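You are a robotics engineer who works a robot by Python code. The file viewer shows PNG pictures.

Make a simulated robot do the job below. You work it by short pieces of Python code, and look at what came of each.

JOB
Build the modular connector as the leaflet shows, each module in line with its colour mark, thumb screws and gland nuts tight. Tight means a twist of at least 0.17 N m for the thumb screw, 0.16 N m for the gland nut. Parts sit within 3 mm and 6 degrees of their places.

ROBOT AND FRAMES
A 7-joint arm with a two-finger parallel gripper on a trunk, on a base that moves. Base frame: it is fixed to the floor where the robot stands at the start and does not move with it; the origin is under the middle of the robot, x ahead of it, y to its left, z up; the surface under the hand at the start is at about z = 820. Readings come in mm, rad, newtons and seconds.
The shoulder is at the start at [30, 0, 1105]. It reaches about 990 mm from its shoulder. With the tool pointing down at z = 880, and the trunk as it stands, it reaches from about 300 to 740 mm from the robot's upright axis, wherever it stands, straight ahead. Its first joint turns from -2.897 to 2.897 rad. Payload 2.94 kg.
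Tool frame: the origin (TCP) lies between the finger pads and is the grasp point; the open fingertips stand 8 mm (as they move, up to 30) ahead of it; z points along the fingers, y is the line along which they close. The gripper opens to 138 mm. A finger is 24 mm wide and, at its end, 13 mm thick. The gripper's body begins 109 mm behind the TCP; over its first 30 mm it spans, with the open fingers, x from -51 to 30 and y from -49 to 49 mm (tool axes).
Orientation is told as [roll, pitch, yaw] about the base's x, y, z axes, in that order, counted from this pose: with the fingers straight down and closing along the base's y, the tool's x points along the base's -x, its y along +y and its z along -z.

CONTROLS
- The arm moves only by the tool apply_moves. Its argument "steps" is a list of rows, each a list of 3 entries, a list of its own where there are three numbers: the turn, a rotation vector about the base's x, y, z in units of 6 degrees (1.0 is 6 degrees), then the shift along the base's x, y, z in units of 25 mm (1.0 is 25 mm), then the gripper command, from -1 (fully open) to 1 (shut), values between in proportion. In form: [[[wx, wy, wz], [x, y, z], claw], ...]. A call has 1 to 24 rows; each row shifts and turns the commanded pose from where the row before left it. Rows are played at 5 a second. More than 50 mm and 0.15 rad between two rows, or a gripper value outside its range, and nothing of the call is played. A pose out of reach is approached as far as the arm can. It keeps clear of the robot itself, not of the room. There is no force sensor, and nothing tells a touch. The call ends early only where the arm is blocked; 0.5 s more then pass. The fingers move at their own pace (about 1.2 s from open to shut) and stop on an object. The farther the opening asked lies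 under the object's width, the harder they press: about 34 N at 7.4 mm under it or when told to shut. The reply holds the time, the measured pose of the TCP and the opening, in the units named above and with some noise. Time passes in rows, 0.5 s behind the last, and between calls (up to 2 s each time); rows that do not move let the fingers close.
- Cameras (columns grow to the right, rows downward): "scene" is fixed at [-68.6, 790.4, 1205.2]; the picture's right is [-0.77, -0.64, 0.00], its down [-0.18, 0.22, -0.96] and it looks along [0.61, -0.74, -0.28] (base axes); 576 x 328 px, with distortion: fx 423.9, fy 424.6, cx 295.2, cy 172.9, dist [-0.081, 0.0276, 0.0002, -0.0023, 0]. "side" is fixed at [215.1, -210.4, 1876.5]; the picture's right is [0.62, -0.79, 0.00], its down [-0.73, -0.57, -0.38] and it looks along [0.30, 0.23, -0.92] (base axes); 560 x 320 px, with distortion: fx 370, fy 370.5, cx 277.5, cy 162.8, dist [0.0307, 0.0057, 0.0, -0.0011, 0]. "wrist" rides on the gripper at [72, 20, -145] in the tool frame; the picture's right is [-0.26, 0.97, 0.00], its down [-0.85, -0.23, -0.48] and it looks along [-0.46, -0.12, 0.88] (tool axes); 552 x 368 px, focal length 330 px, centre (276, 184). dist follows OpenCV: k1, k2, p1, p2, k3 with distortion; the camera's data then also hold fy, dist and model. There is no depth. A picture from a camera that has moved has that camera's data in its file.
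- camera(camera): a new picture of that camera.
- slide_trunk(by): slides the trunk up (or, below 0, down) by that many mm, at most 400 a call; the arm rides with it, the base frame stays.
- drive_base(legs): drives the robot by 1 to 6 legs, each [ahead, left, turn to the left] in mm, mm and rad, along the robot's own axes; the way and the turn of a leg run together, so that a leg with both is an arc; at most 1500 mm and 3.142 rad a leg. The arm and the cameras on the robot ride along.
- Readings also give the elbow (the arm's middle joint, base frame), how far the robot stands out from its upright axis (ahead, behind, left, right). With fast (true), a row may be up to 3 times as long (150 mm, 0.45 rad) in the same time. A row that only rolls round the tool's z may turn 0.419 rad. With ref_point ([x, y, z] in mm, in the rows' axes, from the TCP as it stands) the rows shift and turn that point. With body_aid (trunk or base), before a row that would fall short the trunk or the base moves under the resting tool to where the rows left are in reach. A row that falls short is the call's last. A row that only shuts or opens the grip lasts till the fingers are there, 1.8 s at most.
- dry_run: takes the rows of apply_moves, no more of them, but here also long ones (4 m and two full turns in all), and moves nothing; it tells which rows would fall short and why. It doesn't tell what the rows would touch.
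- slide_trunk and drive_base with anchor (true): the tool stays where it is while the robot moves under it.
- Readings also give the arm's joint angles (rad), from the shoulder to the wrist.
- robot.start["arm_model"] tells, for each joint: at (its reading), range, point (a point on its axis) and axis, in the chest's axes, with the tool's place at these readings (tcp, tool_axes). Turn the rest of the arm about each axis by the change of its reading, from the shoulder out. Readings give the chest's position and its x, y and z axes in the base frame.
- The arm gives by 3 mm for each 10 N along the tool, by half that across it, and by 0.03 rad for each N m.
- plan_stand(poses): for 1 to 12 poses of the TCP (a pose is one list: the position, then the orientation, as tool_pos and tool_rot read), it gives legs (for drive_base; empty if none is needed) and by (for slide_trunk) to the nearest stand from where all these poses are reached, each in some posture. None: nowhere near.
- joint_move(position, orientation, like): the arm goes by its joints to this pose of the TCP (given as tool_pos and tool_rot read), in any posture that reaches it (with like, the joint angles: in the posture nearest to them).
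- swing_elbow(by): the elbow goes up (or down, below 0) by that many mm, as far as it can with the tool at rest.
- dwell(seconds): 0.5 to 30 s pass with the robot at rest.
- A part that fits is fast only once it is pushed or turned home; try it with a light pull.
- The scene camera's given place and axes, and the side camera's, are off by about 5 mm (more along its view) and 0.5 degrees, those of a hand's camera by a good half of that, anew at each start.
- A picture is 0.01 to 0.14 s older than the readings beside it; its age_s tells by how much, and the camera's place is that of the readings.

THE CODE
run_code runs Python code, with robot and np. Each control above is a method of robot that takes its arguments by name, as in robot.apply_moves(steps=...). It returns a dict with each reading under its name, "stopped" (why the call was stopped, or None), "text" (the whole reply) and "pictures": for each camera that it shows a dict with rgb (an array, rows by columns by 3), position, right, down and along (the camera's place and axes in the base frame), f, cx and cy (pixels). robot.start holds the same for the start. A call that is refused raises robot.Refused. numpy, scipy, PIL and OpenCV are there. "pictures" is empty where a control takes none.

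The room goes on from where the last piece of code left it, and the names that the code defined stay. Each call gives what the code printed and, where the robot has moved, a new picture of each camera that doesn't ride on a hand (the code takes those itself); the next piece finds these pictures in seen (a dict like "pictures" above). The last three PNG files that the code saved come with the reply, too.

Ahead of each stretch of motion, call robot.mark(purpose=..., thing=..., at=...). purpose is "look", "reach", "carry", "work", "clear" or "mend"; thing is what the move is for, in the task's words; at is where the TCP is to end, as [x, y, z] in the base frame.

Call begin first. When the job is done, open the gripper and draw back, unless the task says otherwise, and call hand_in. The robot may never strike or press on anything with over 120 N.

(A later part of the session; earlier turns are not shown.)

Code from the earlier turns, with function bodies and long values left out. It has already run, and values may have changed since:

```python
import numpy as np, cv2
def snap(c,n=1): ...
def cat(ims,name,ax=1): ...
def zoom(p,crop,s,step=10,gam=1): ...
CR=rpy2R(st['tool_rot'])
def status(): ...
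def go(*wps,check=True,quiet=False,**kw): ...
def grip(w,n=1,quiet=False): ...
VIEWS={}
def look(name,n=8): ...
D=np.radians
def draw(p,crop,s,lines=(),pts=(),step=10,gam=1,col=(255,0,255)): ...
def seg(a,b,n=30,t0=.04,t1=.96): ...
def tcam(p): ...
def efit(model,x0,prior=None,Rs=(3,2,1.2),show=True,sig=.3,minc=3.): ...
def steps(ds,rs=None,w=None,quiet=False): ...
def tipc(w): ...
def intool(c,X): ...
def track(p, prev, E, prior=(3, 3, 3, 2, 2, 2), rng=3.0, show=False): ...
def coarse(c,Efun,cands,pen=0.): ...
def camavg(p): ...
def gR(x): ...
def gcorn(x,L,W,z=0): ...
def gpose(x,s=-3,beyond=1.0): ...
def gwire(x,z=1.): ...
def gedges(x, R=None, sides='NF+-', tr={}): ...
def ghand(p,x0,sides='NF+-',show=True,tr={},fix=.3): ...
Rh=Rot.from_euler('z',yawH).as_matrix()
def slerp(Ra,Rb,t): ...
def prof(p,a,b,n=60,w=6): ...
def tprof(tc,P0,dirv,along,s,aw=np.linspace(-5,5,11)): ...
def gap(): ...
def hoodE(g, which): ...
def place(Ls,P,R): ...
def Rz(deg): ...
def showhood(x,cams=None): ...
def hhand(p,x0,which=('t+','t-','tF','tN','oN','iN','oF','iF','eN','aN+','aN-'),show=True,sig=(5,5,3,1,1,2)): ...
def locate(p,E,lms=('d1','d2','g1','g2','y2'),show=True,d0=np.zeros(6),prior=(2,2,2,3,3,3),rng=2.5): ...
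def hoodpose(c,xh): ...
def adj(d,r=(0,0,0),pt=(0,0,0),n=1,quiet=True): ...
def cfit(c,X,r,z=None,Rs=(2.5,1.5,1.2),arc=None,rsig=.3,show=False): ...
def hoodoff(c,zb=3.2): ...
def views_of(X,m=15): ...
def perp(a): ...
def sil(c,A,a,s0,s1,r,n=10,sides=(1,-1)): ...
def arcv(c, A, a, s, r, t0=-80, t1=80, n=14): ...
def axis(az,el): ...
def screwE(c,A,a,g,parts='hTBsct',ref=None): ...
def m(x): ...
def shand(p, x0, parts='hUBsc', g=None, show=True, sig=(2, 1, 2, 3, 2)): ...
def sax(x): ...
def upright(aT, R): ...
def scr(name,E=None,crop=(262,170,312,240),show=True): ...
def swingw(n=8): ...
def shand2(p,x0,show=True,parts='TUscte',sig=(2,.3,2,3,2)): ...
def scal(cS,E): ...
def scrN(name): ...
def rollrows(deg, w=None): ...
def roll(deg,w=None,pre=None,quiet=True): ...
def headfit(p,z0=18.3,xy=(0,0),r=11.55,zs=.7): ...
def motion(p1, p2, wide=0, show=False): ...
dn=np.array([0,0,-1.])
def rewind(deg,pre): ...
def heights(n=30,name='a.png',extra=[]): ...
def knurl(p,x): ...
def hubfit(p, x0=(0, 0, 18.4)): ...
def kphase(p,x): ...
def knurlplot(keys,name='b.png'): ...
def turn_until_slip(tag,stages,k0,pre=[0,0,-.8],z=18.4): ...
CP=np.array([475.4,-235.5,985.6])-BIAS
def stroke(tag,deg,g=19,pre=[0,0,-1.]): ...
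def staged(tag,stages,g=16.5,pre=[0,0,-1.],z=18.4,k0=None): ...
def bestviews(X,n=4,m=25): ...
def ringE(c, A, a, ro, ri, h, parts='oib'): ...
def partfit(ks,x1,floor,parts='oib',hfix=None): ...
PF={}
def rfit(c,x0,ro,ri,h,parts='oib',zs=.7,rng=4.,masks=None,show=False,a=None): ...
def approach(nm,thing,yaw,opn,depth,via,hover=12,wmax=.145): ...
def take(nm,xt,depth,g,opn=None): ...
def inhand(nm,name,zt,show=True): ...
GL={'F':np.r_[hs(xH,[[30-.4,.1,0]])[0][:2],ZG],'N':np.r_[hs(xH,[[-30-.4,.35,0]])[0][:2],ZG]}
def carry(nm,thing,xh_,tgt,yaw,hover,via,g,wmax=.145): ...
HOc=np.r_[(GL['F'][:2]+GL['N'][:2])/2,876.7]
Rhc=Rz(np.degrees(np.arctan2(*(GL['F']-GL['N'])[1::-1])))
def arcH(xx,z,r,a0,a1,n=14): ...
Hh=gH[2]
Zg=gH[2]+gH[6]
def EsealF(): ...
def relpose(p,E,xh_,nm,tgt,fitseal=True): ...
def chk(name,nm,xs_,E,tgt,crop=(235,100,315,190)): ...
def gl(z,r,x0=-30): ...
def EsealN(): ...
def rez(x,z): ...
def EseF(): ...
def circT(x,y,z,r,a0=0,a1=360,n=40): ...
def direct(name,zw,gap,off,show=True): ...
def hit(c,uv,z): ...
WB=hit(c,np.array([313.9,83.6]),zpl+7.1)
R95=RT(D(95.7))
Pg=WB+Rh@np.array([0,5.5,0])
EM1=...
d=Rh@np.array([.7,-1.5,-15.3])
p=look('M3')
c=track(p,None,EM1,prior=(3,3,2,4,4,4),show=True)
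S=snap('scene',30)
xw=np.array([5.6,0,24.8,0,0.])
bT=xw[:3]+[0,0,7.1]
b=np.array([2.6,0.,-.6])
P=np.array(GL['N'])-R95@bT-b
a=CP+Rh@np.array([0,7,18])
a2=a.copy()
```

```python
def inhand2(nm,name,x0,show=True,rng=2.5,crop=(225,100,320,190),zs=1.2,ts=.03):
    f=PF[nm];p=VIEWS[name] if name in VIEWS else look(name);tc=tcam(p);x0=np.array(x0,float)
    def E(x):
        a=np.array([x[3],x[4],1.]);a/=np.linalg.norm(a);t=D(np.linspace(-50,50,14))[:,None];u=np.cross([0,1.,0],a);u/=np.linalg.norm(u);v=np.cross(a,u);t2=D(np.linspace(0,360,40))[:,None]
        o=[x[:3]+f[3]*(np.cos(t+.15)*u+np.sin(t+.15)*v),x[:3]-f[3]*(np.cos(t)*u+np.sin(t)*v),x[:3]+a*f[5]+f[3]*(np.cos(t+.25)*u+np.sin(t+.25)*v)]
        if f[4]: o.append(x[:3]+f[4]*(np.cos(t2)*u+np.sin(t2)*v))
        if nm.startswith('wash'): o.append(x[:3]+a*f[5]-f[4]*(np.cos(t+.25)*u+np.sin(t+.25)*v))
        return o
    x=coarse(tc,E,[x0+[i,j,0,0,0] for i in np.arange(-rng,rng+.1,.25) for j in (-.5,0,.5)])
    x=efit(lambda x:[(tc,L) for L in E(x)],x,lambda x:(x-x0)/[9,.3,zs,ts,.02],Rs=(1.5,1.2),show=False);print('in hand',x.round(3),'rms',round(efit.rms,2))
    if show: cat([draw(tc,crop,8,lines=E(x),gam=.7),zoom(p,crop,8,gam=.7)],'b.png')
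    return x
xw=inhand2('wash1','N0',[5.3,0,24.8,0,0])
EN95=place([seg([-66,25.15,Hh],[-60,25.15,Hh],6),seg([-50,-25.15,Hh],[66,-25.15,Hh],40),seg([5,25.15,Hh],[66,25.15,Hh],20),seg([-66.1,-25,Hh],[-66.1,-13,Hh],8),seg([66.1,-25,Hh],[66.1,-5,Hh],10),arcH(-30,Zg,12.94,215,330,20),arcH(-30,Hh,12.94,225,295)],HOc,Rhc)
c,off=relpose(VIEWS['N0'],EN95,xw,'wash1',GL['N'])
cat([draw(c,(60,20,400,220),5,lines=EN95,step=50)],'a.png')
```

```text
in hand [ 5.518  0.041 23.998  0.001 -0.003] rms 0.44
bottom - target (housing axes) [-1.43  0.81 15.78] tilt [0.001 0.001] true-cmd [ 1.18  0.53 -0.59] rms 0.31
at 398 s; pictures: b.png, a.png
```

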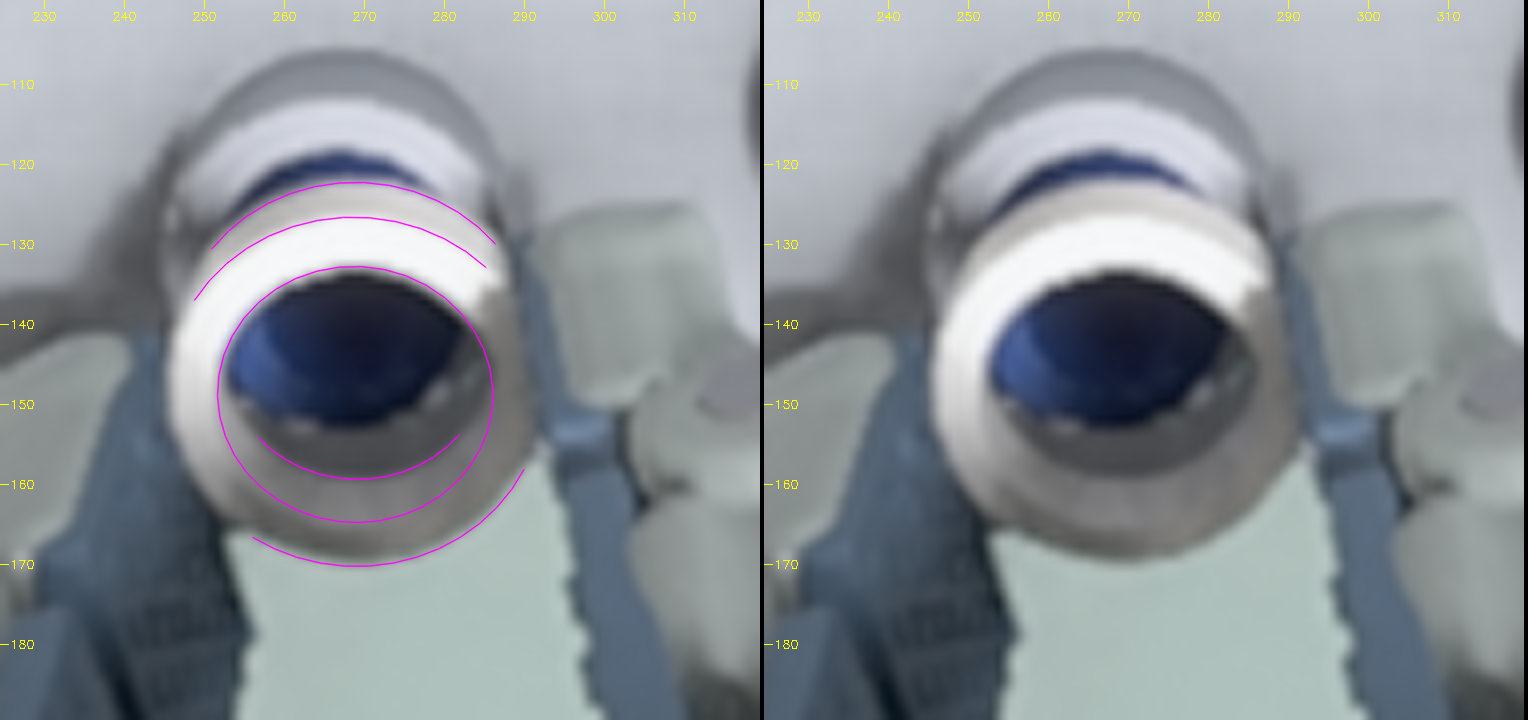

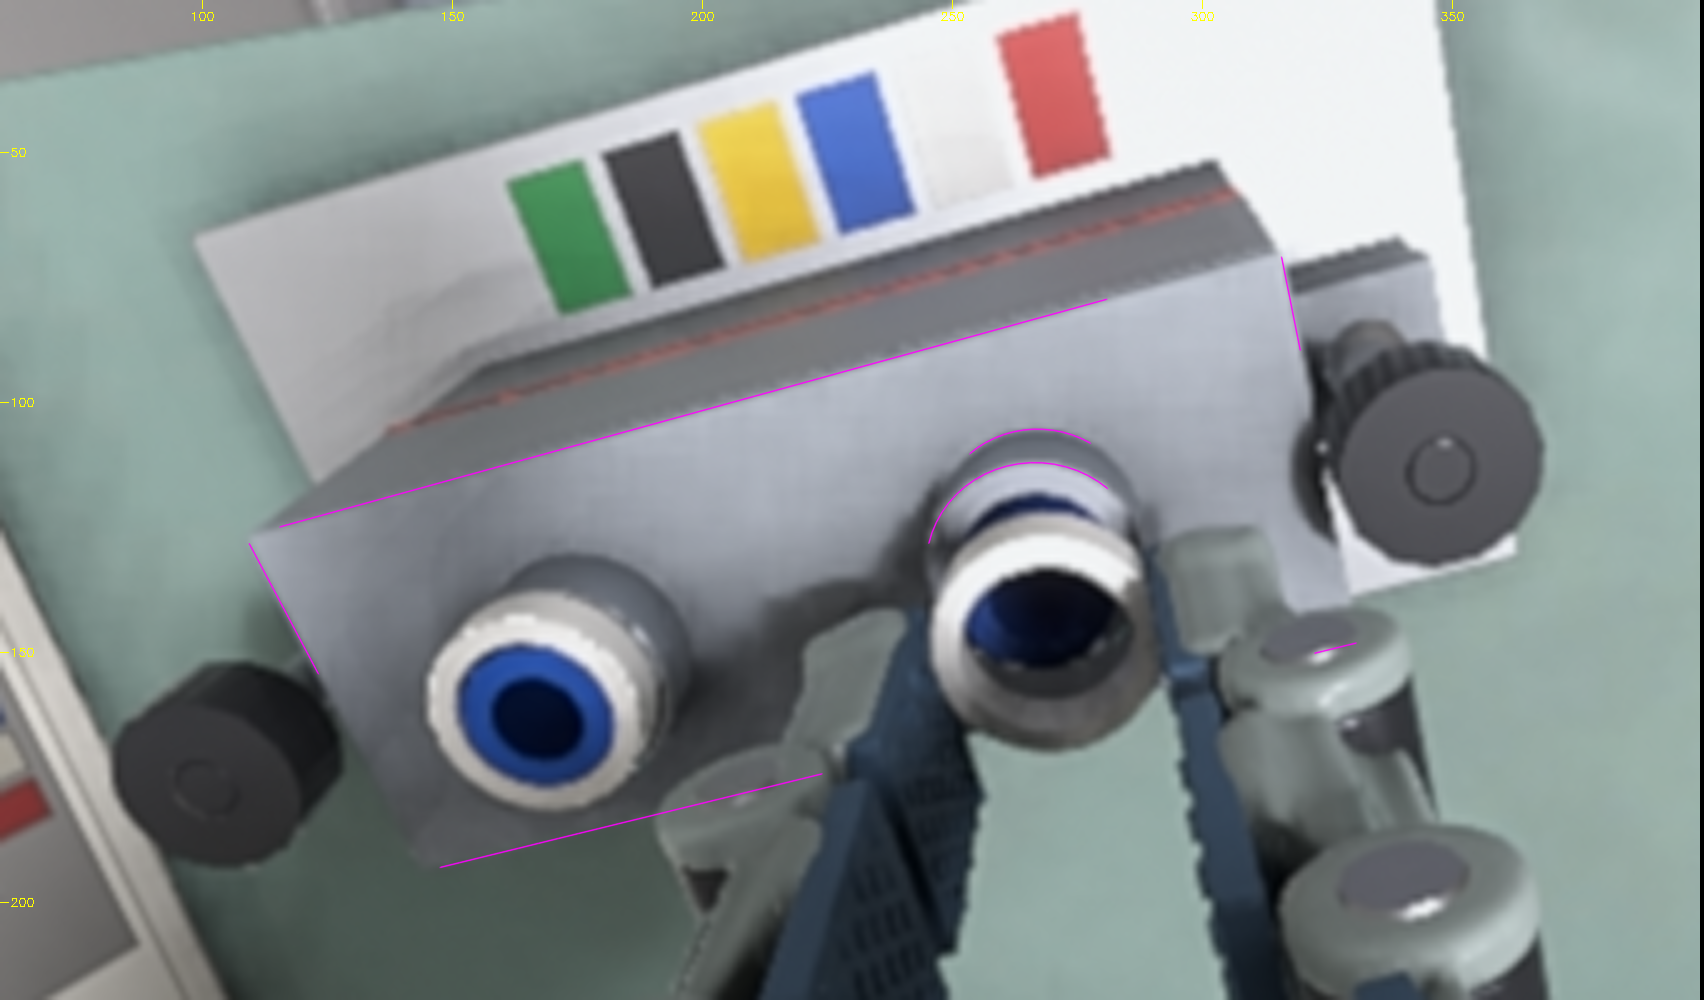

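```python
xw=rez(xw,24.7);EN95=EN95[1:2]+place([seg([22,25.15,Hh],[66,25.15,Hh],16)],HOc,Rhc)+EN95[3:]
c,off=relpose(VIEWS['N0'],EN95,xw,'wash1',GL['N'])
adj([-off[0],-off[1],10.2-off[2]],n=2)
c,off=chk('N1','wash1',xw,EN95,GL['N'],crop=(230,100,310,185))
d=direct('N1',24.7,off[2]-8.8,off)
```

```text
bottom - target (housing axes) [-1.36  1.15 14.83] tilt [ 0.003 -0.   ] true-cmd [ 1.1   0.64 -0.85] rms 0.23
bottom - target (housing axes) [-0.56 -0.32 11.1 ] tilt [0.    0.001] true-cmd [0.66 0.24 0.06] rms 0.32
x [6.26 0.39] n 10 rms 0.69 bad edges [(0, 0.56)]
move needed (base) [-0.37 -0.97  0.  ] housing [-0.47 -0.93  0.  ]
at 399 s; pictures: scene, side, a.png, b.png
```

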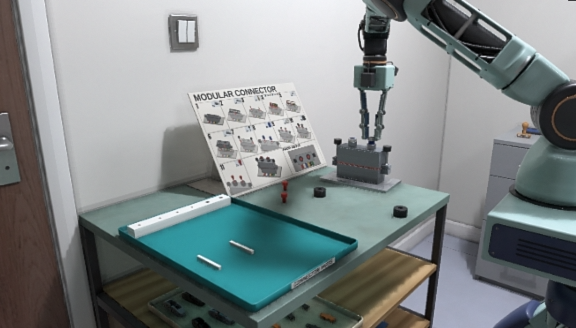

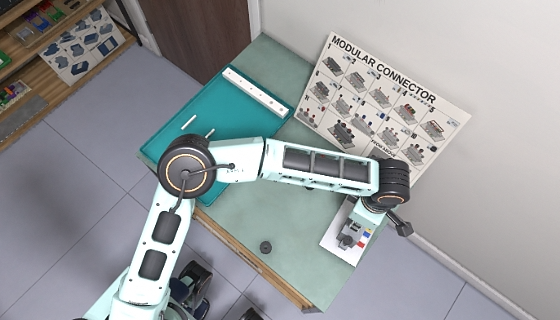

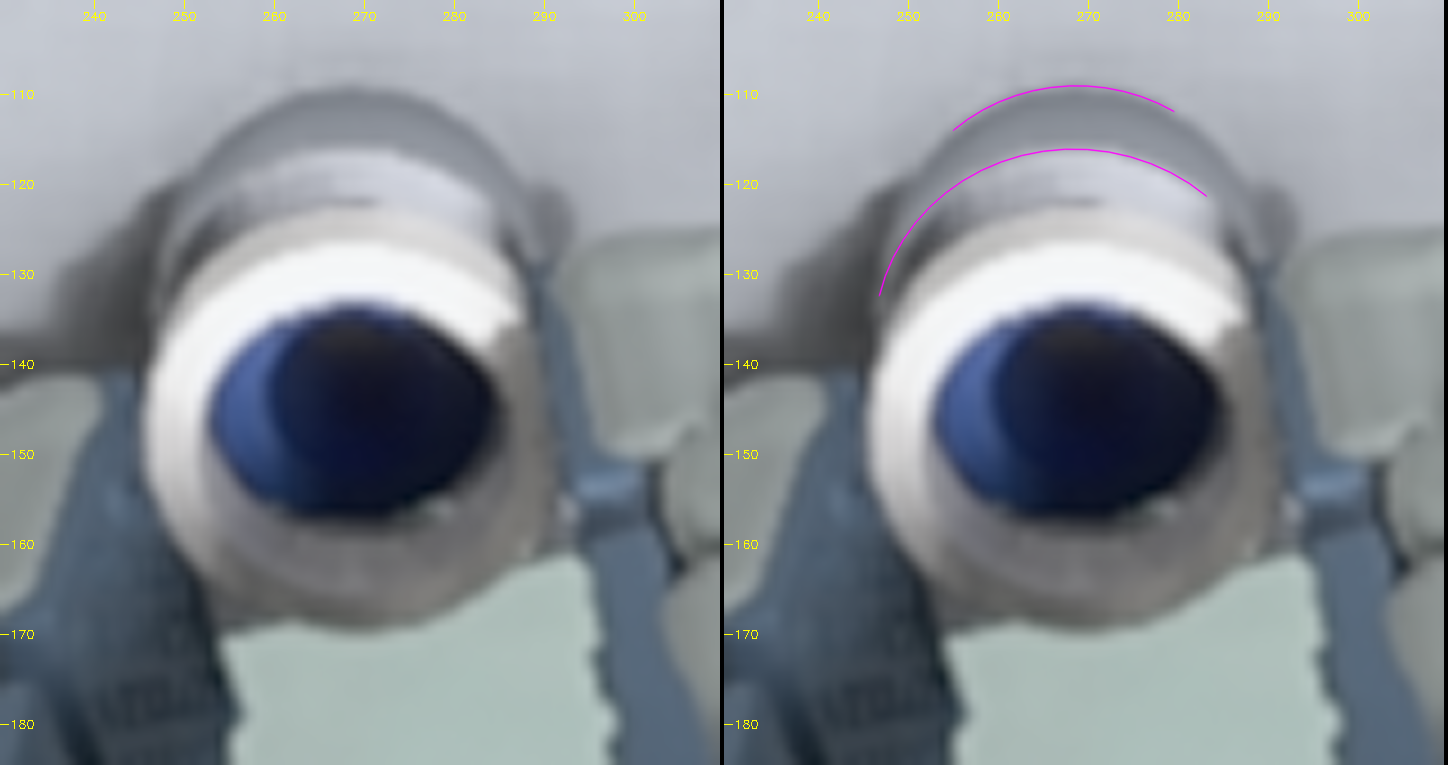

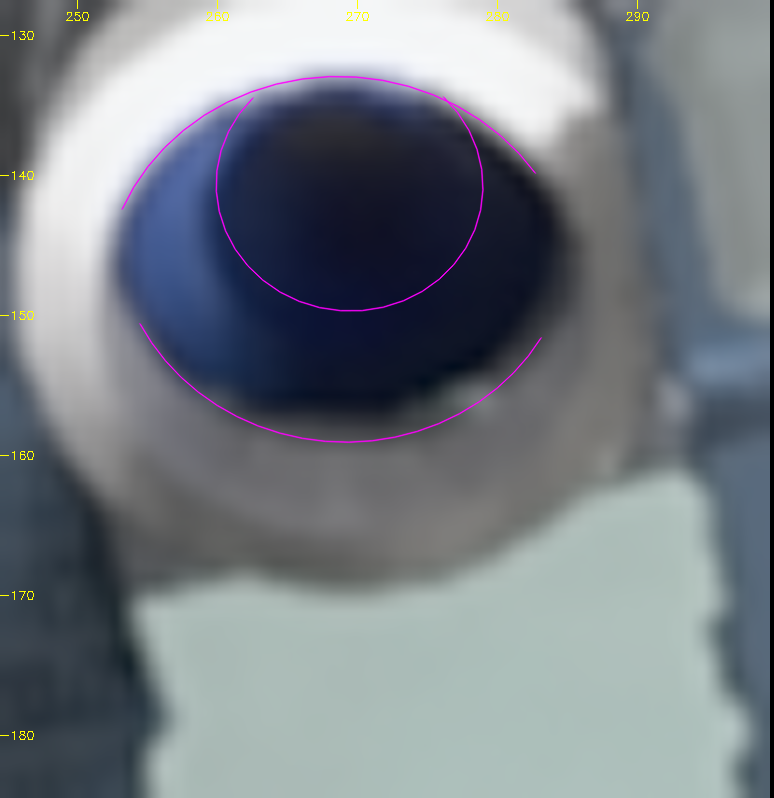

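```python
steps([Rh@np.array([.35,.35,-1.3]),[0,0,-2],[0,0,-2.4]],quiet=True)
c,off=chk('N2','wash1',xw,EN95,GL['N'],crop=(230,100,310,185))
x_=inhand2('wash1','N2',xw,show=False);status()
```

```text
bottom - target (housing axes) [ 0.57 -0.6   8.64] tilt [ 0.001 -0.001] true-cmd [ 1.47 -0.26  3.3 ] rms 0.32
in hand [ 5.5    0.055 24.056  0.008 -0.003] rms 0.46
t 399.8 cmd [ 512.6 -231.6  975.5] read [514.5, -232.9, 978.4] cam-cmd [ 2.71 -0.51  3.04] rot err mrad [-1.5  1.2  4.2] w 24.9 q [-0.34, 0.944, -1.269, 1.534, -2.227, -1.351, 0.45]
at 400 s; pictures: scene, side, a.png
```

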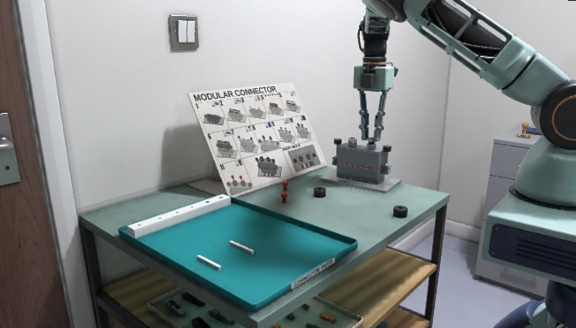

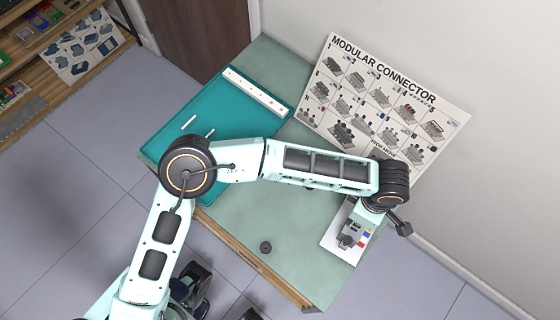

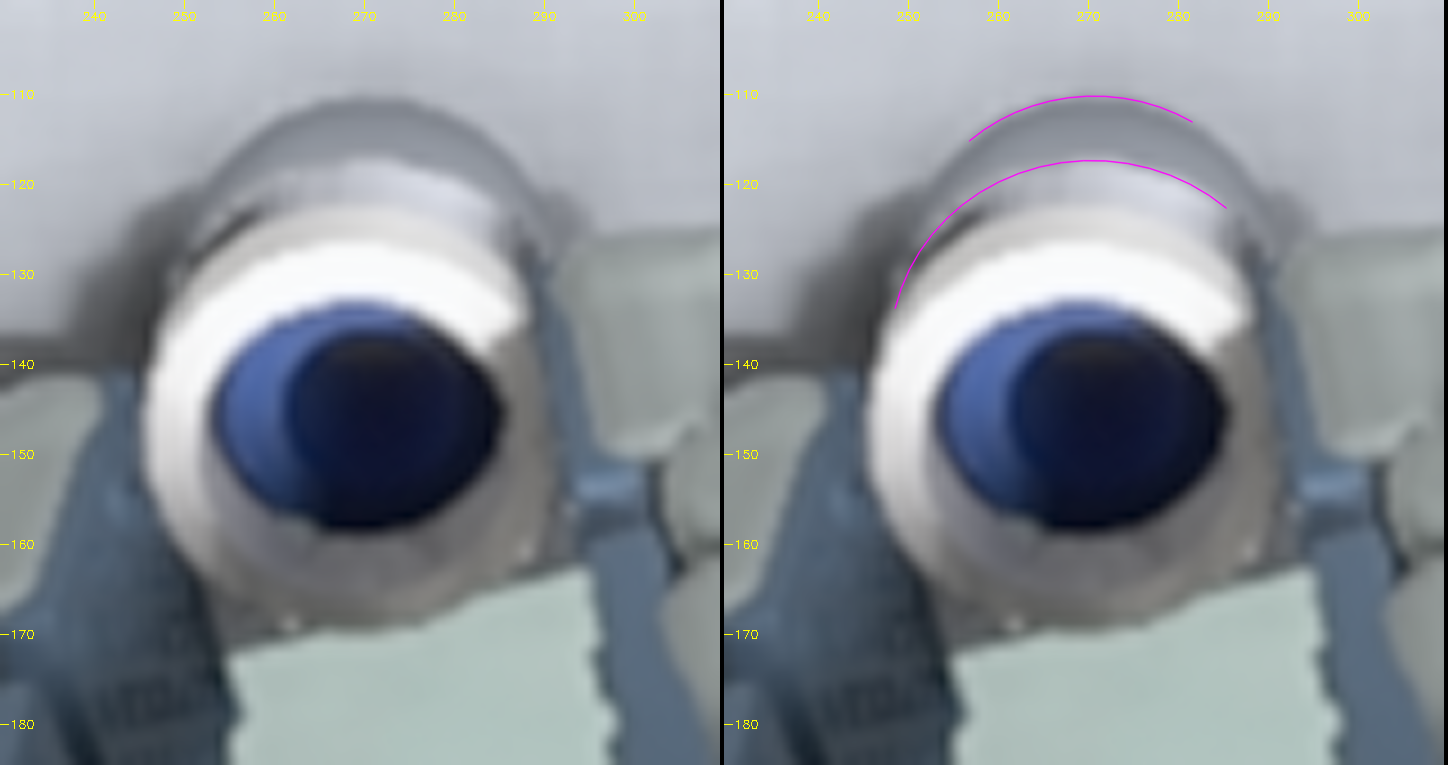

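```python
steps([Rh@np.array([-.3,.3,2.4]),Rh@np.array([-.55,.7,0]),[0,0,0],[0,0,-2.2]],quiet=True)
c,off=chk('N3','wash1',xw,EN95,GL['N'],crop=(230,100,310,185))
x_=inhand2('wash1','N3',xw,show=False);status()
```

```text
bottom - target (housing axes) [ 0.41 -0.46  8.54] tilt [ 0.004 -0.003] true-cmd [ 2.13 -0.98  2.97] rms 0.34
in hand [ 5.436  0.031 24.227  0.007 -0.003] rms 0.44
t 400.9 cmd [ 511.7 -230.7  975.7] read [514.2, -232.7, 978.4] cam-cmd [ 3.61 -0.56  1.21] rot err mrad [-2.3 -1.3  3. ] w 24.9 q [-0.346, 0.942, -1.271, 1.541, -2.227, -1.346, 0.449]
at 401 s; pictures: scene, side, a.png
```

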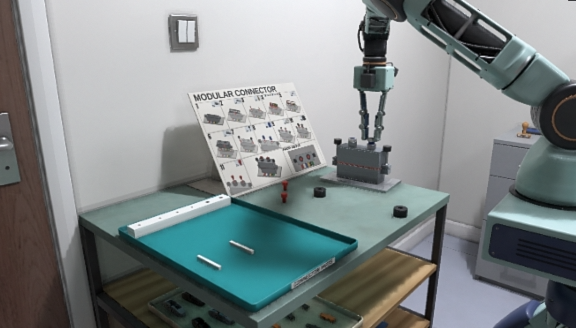

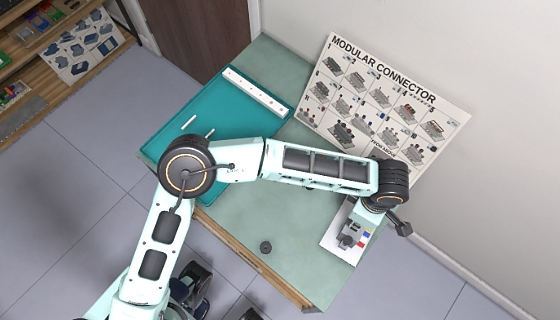

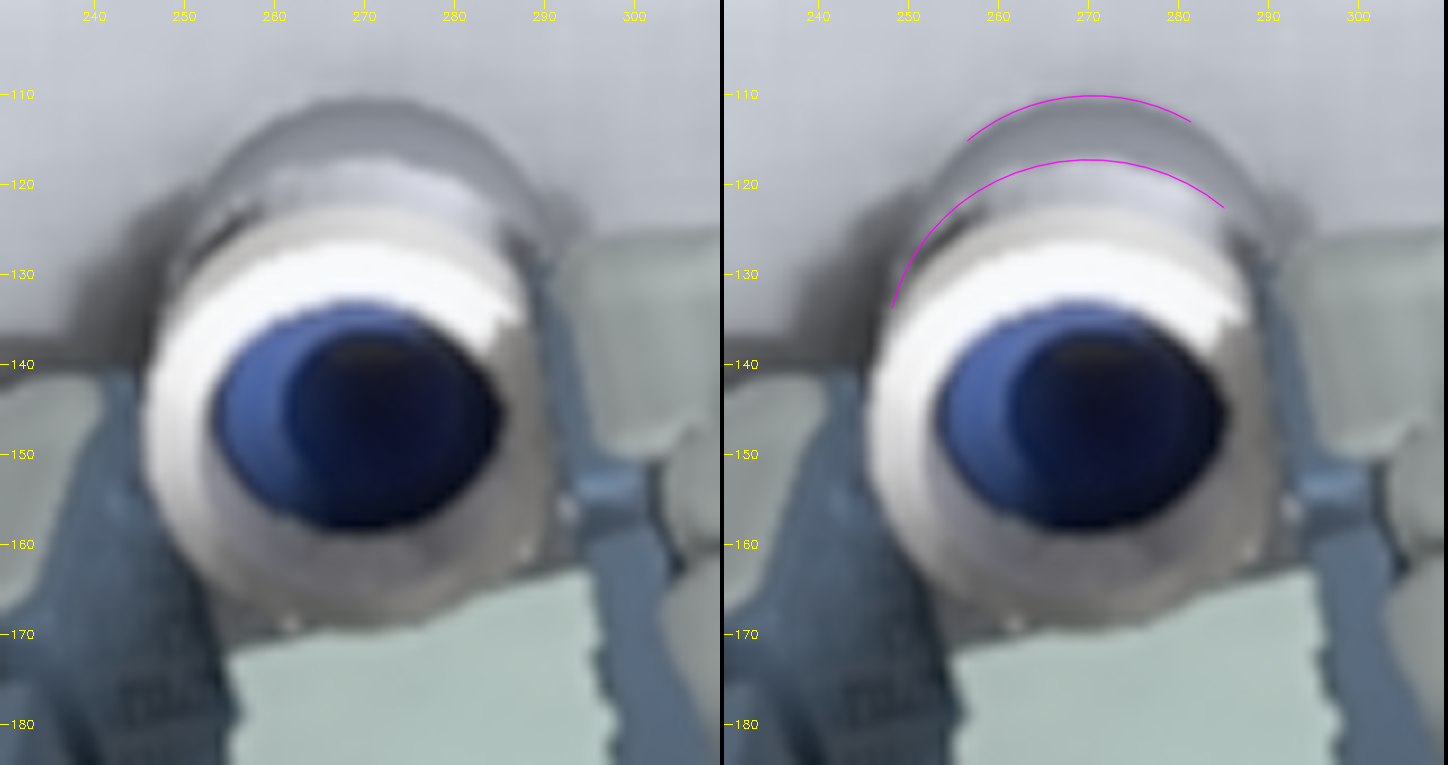

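```python
steps([[0,0,2],[0,0,1.4]],quiet=True)
c,off=chk('N4','wash1',xw,EN95,GL['N'],crop=(230,100,310,185))
status()
```

```text
bottom - target (housing axes) [ 0.45 -0.55  8.65] tilt [-0. -0.] true-cmd [ 2.32 -1.15 -0.3 ] rms 0.33
t 401.4 cmd [ 511.7 -230.7  979.1] read [514.3, -232.8, 978.4] cam-cmd [ 3.33 -1.84 -0.19] rot err mrad [-0.2  2.5  4.6] w 24.9 q [-0.342, 0.942, -1.269, 1.536, -2.229, -1.351, 0.452]
at 401 s; pictures: scene, side, a.png
```

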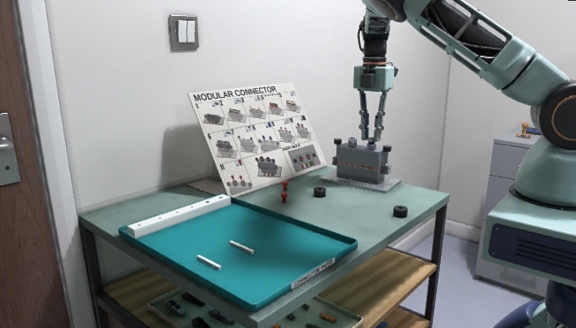

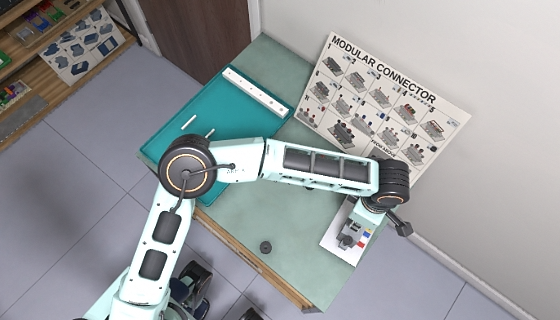

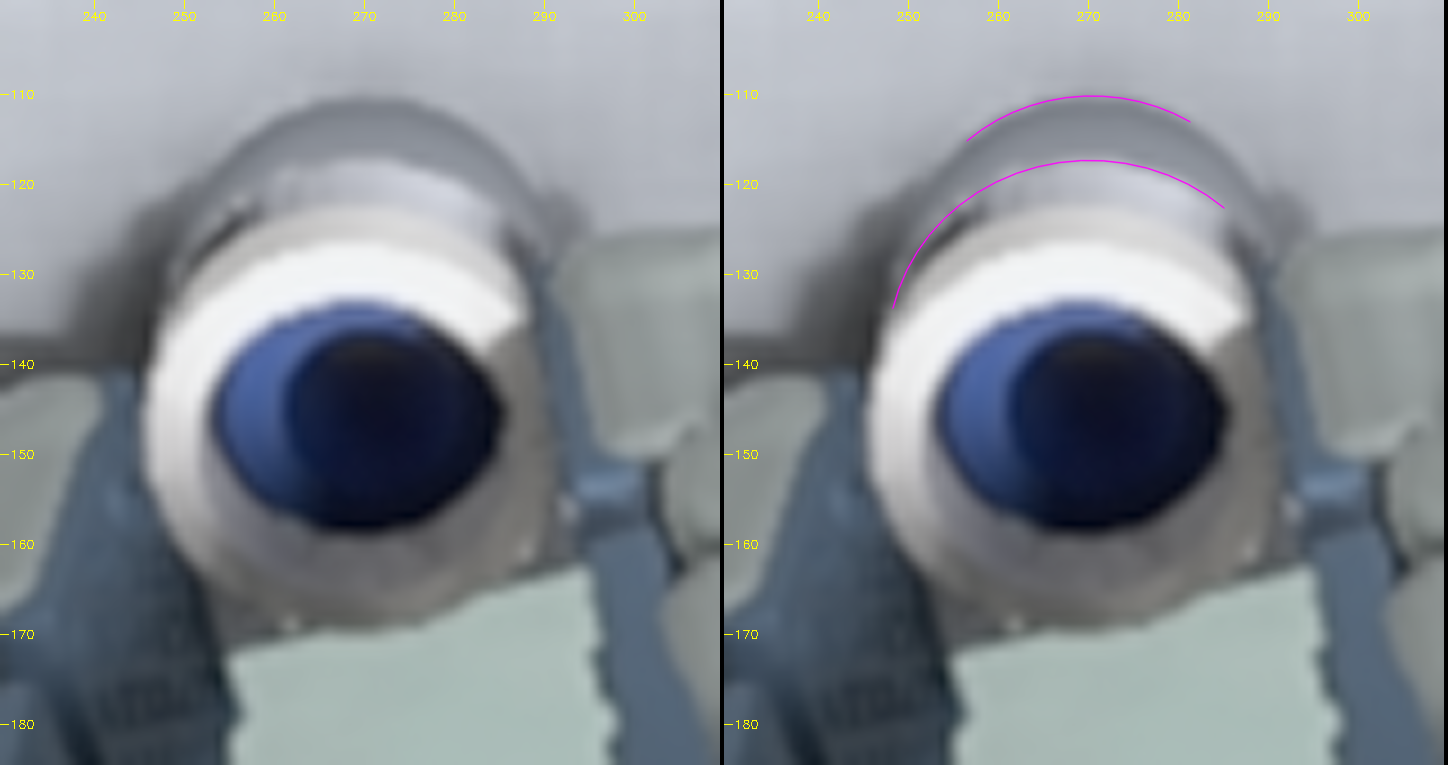

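```python
steps([Rh@np.array([-.55,.7,1.2])],quiet=True)
c,off=chk('N5','wash1',xw,EN95,GL['N'],crop=(230,100,310,185))
status()
```

```text
bottom - target (housing axes) [-0.47  0.34 10.6 ] tilt [ 0.001 -0.001] true-cmd [ 1.91 -0.98  0.45] rms 0.3
t 402.1 cmd [ 511.1 -230.   980.3] read [513.4, -232.1, 981.7] cam-cmd [ 2.95 -1.52  0.26] rot err mrad [-0.6  4.4  5.1] w 24.9 q [-0.346, 0.939, -1.272, 1.538, -2.232, -1.353, 0.452]
at 402 s; pictures: scene, side, a.png
```

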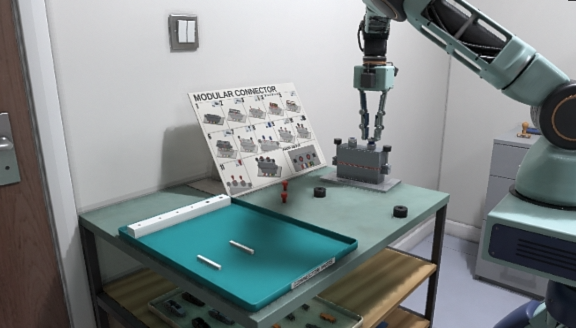

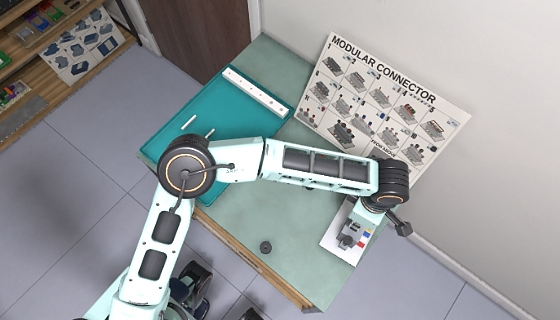

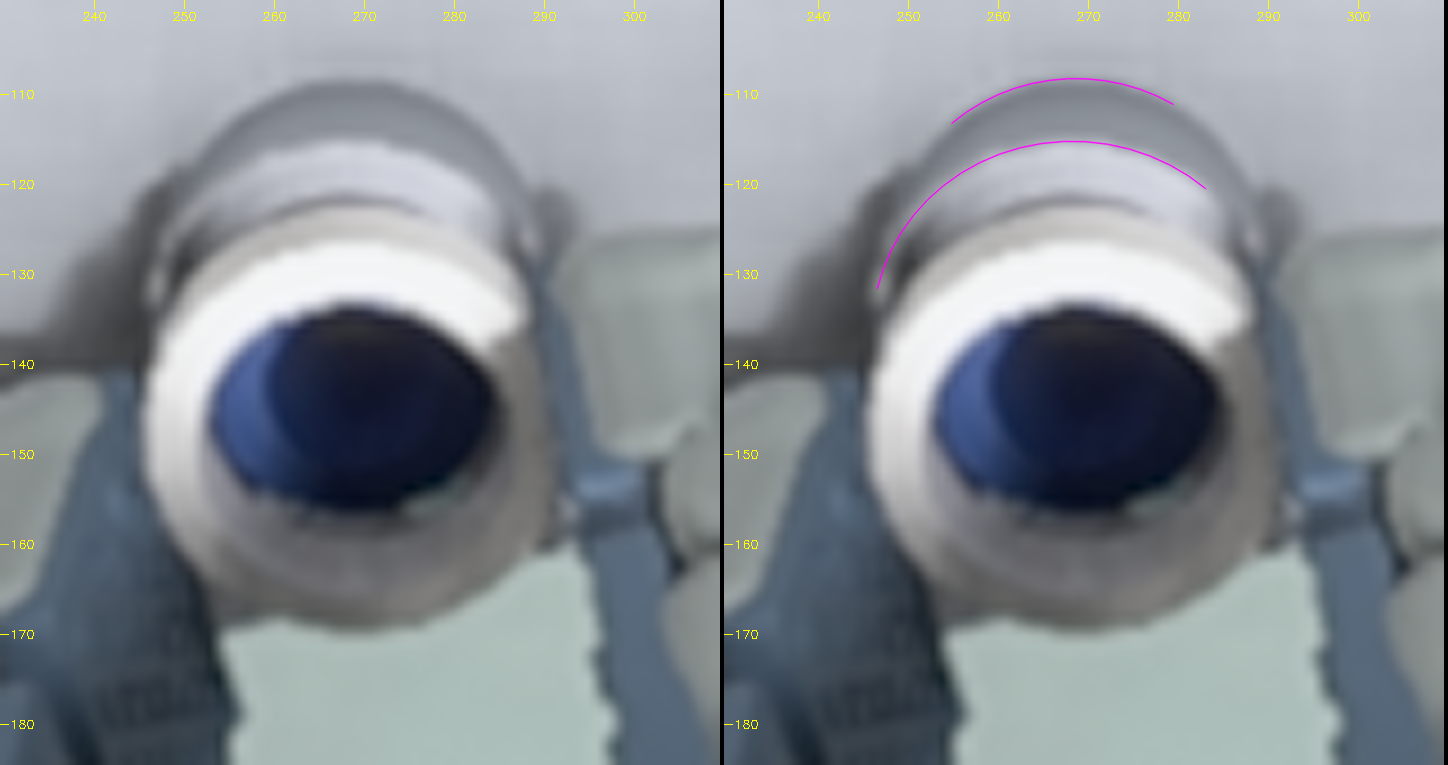

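```python
steps([Rh@np.array([.15,0,-2]),[0,0,-1.5],[0,0,-1.8]],quiet=True)
c,off=chk('N6','wash1',xw,EN95,GL['N'],crop=(230,100,310,185))
status()
```

```text
bottom - target (housing axes) [-0.22  0.31  5.24] tilt [0.    0.002] true-cmd [ 2.04 -1.08  0.4 ] rms 0.29
t 402.9 cmd [ 511.2 -230.   975. ] read [513.8, -231.7, 975.2] cam-cmd [ 2.81 -1.31  0.94] rot err mrad [0.3 3.2 5.9] w 24.9 q [-0.344, 0.946, -1.267, 1.545, -2.227, -1.344, 0.449]
at 403 s; pictures: scene, side, a.png
```

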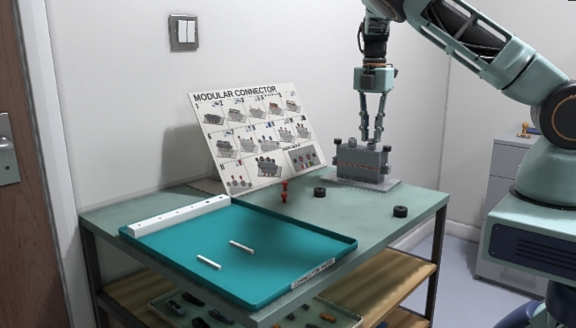

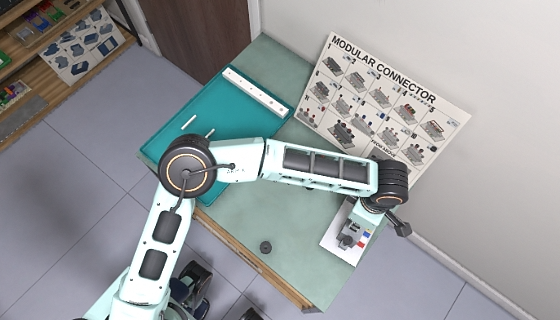

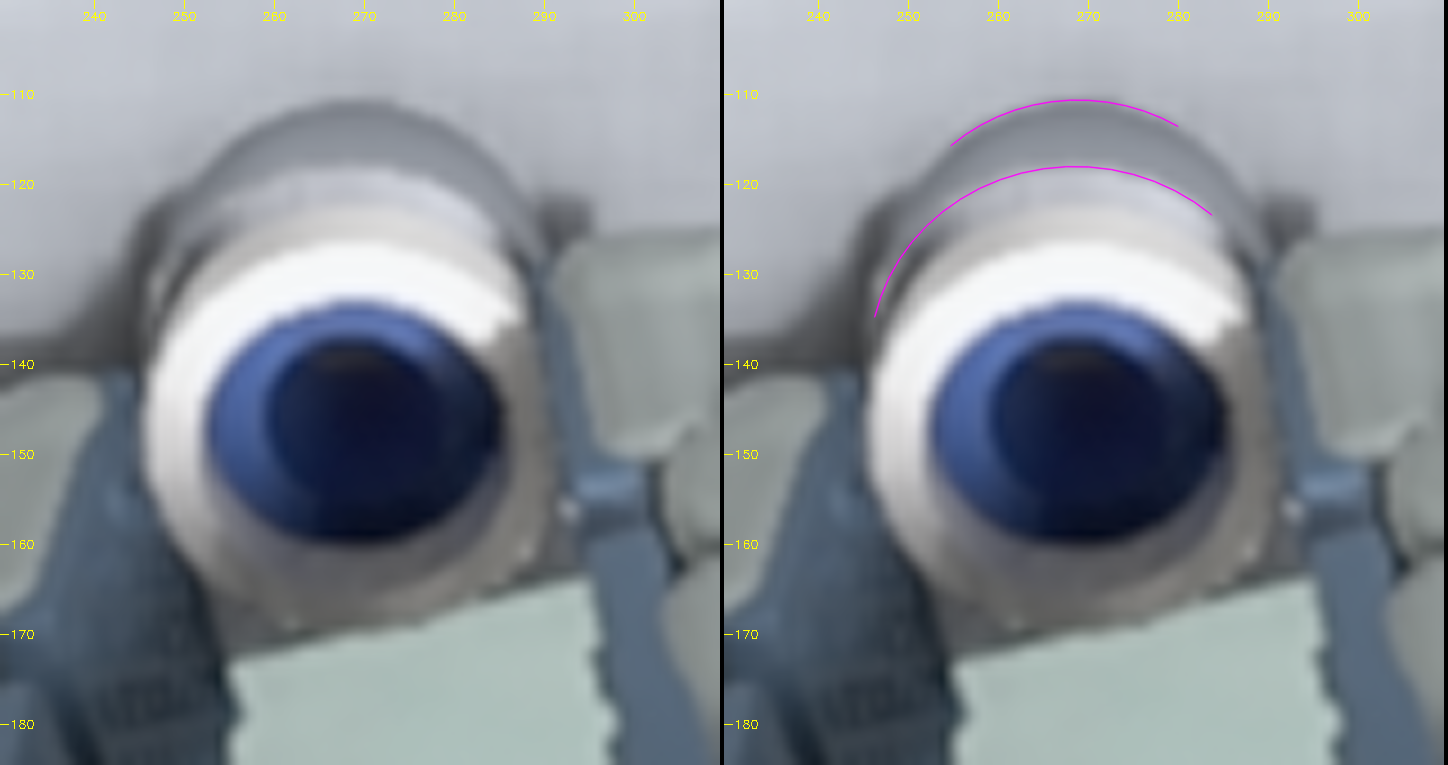

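```python
robot.mark(purpose='work',thing='washer',at=[float(v) for v in CP+[0,0,-8]])
steps([[0,0,-3],[0,0,-3],[0,0,-2]],quiet=True)
c,off=chk('N7','wash1',xw,EN95,GL['N'],crop=(230,100,310,185))
x_=inhand2('wash1','N7',xw,show=False);status()
```

```text
bottom - target (housing axes) [ 0.44 -0.44  0.58] tilt [0.005 0.   ] true-cmd [ 2.61 -1.72  3.74] rms 0.31
in hand [ 6.207  0.323 22.022  0.016 -0.004] rms 0.31
t 403.7 cmd [ 511.2 -230.   967. ] read [515.1, -232.7, 969.6] cam-cmd [ 5.23 -1.04  3.07] rot err mrad [-1.2  0.6  3.9] w 24.9 q [-0.342, 0.951, -1.26, 1.548, -2.22, -1.332, 0.445]
at 404 s; pictures: scene, side, a.png
```

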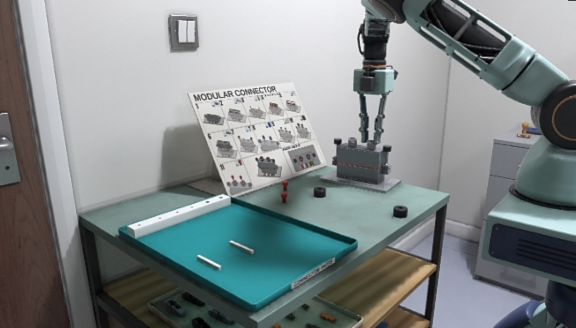

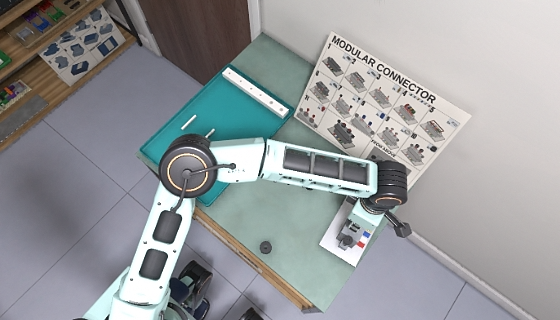

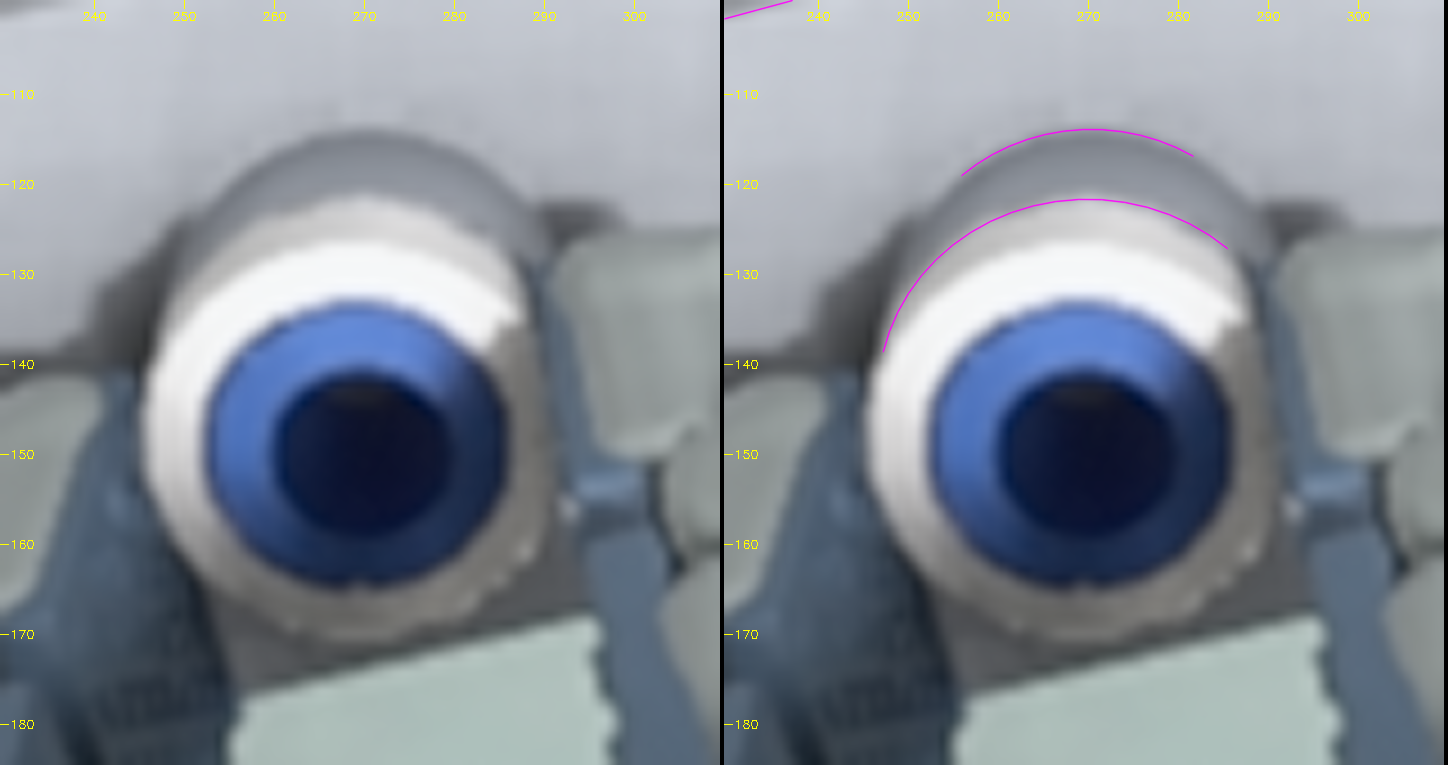

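```python
robot.mark(purpose='clear',thing='washer',at=[float(v) for v in CP+[0,0,28]])
steps([[0,0,3],[0,0,0]],w=[17,36],quiet=True)
go((CP+[0,0,25],CR,40),settle=1)
p=look('N8')
S=snap('scene',30);VIEWS['S15']=S
cat([zoom(p,(130,70,320,190),6,gam=.7),zoom(S,(340,130,385,160),18,gam=.9)],'a.png')
```

```text
t 405.9 cmd [ 511.2 -230.   995. ] read [514.7, -232.2, 993.7] cam-cmd [ 3.82 -1.1  -2.38] rot err mrad [-0.2  1.9  4.3] w 39.4 q [-0.351, 0.935, -1.297, 1.522, -2.236, -1.384, 0.456]
at 406 s; pictures: scene, side, a.png
```

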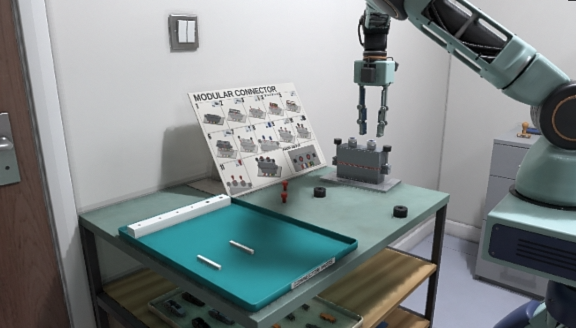

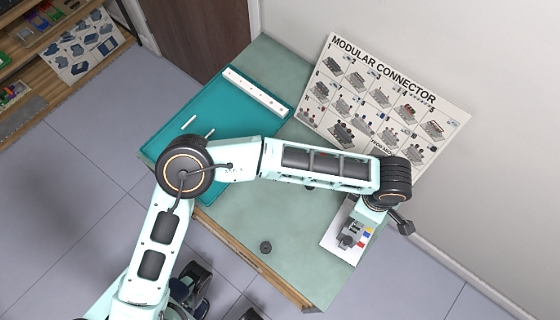

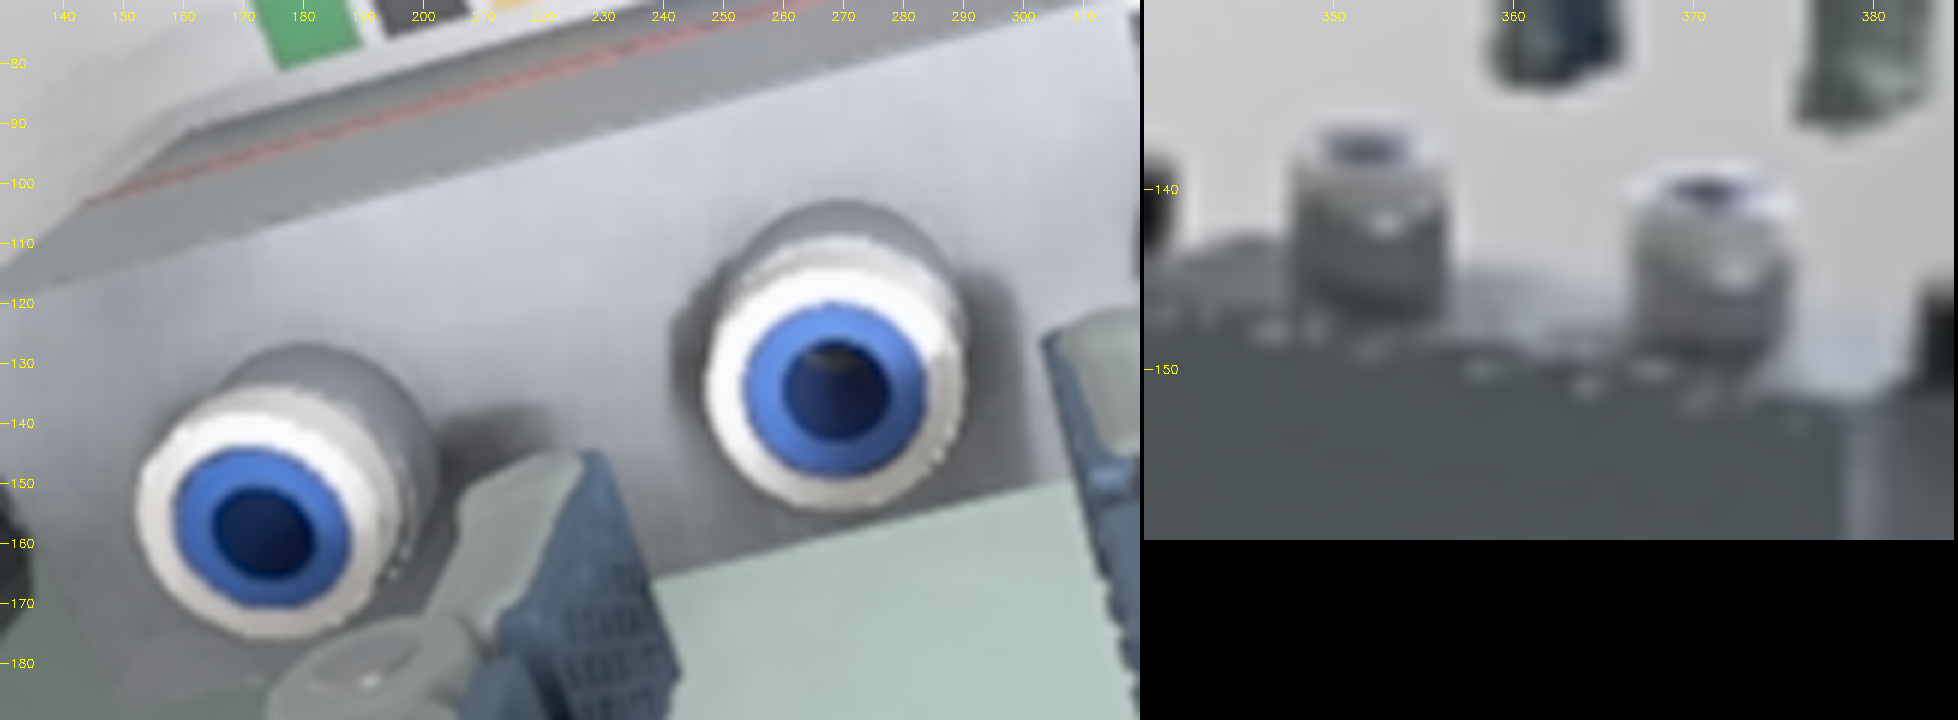

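```python
xt=approach('nut2','gland nut',188,48,9.5,[((535,-160,995),.45)],hover=10)
```

```text
t 409.2 cmd [562.6 -60.1 882. ] read [569.6, -62.4, 882.3] cam-cmd [ 4.65 -0.54  0.55] rot err mrad [-1.1  4.   4.3] w 47.6 q [-0.496, 0.915, -0.885, 1.559, -2.36, -1.054, -0.744]
x [565.06 -62.94 841.47] n 97 rms 0.37 bad edges [(2, 0.52)]
in tool [-2.24  0.99 40.52]
at 409 s; pictures: scene, side, a.png
```

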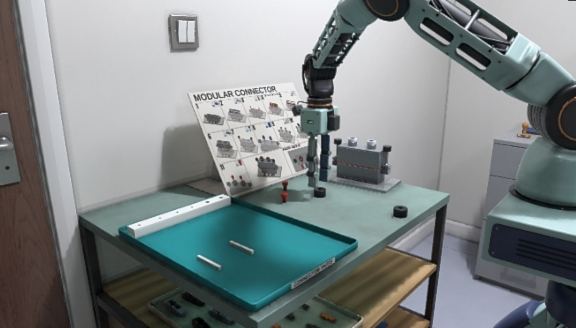

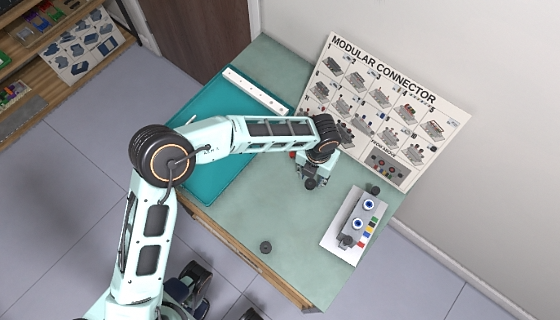

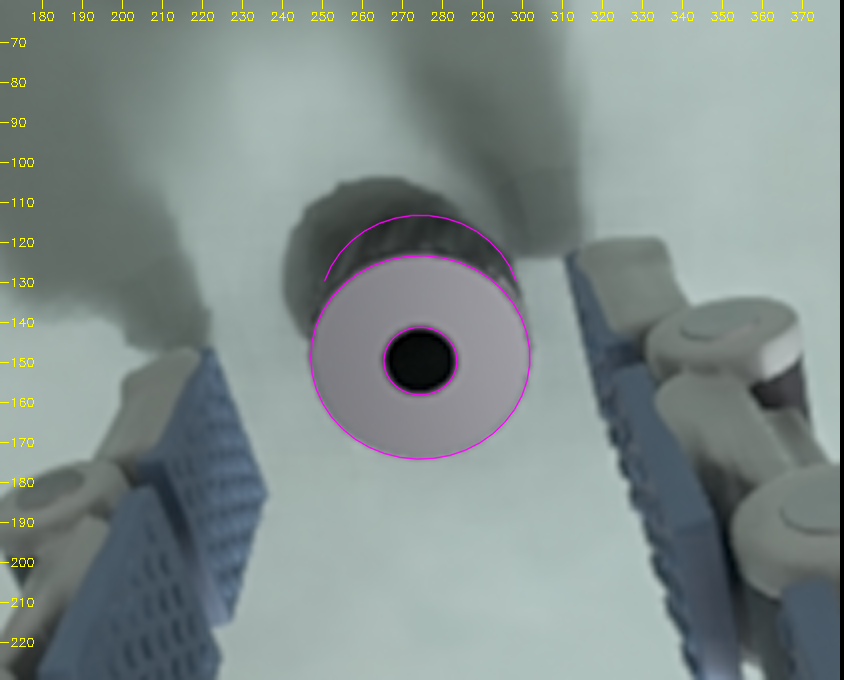

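```python
xt2=rez(np.r_[xt,0,0],41.6)[:3];zt=tipc(32)-9.5;print(xt2,zt)
d=CR@np.array([xt2[0],xt2[1],xt2[2]-zt])
go((CP+d*[1,1,.5],CR,None),(CP+d,CR,42),vmax=12)
p=look('nut2B');c=camavg(p);f=PF['nut2'];x=rfit(c,np.r_[565.4,-62.8,840.2],f[3],f[4],f[5],'oi',show=True,rng=3)
print('in tool',intool(c,x).round(2))
cat([draw(c,(200,90,350,215),6,lines=ringE(c,x,dn,f[3],f[4],f[5]),gam=.7)],'a.png')
```

```text
[-2.66968443  0.86617178 41.6       ] 21.685575589335752
t 410.4 cmd [560.1 -61.3 862.1] read [565.2, -62.2, 861.9] cam-cmd [ 4.1   0.41 -0.56] rot err mrad [-1.6  2.5  4.6] w 41.7 q [-0.489, 0.937, -0.864, 1.58, -2.337, -1.016, -0.763]
x [565.08 -63.06 840.89] n 82 rms 0.3 bad edges []
in tool [ 1.01  1.15 20.64]
at 410 s; pictures: scene, side, a.png
```

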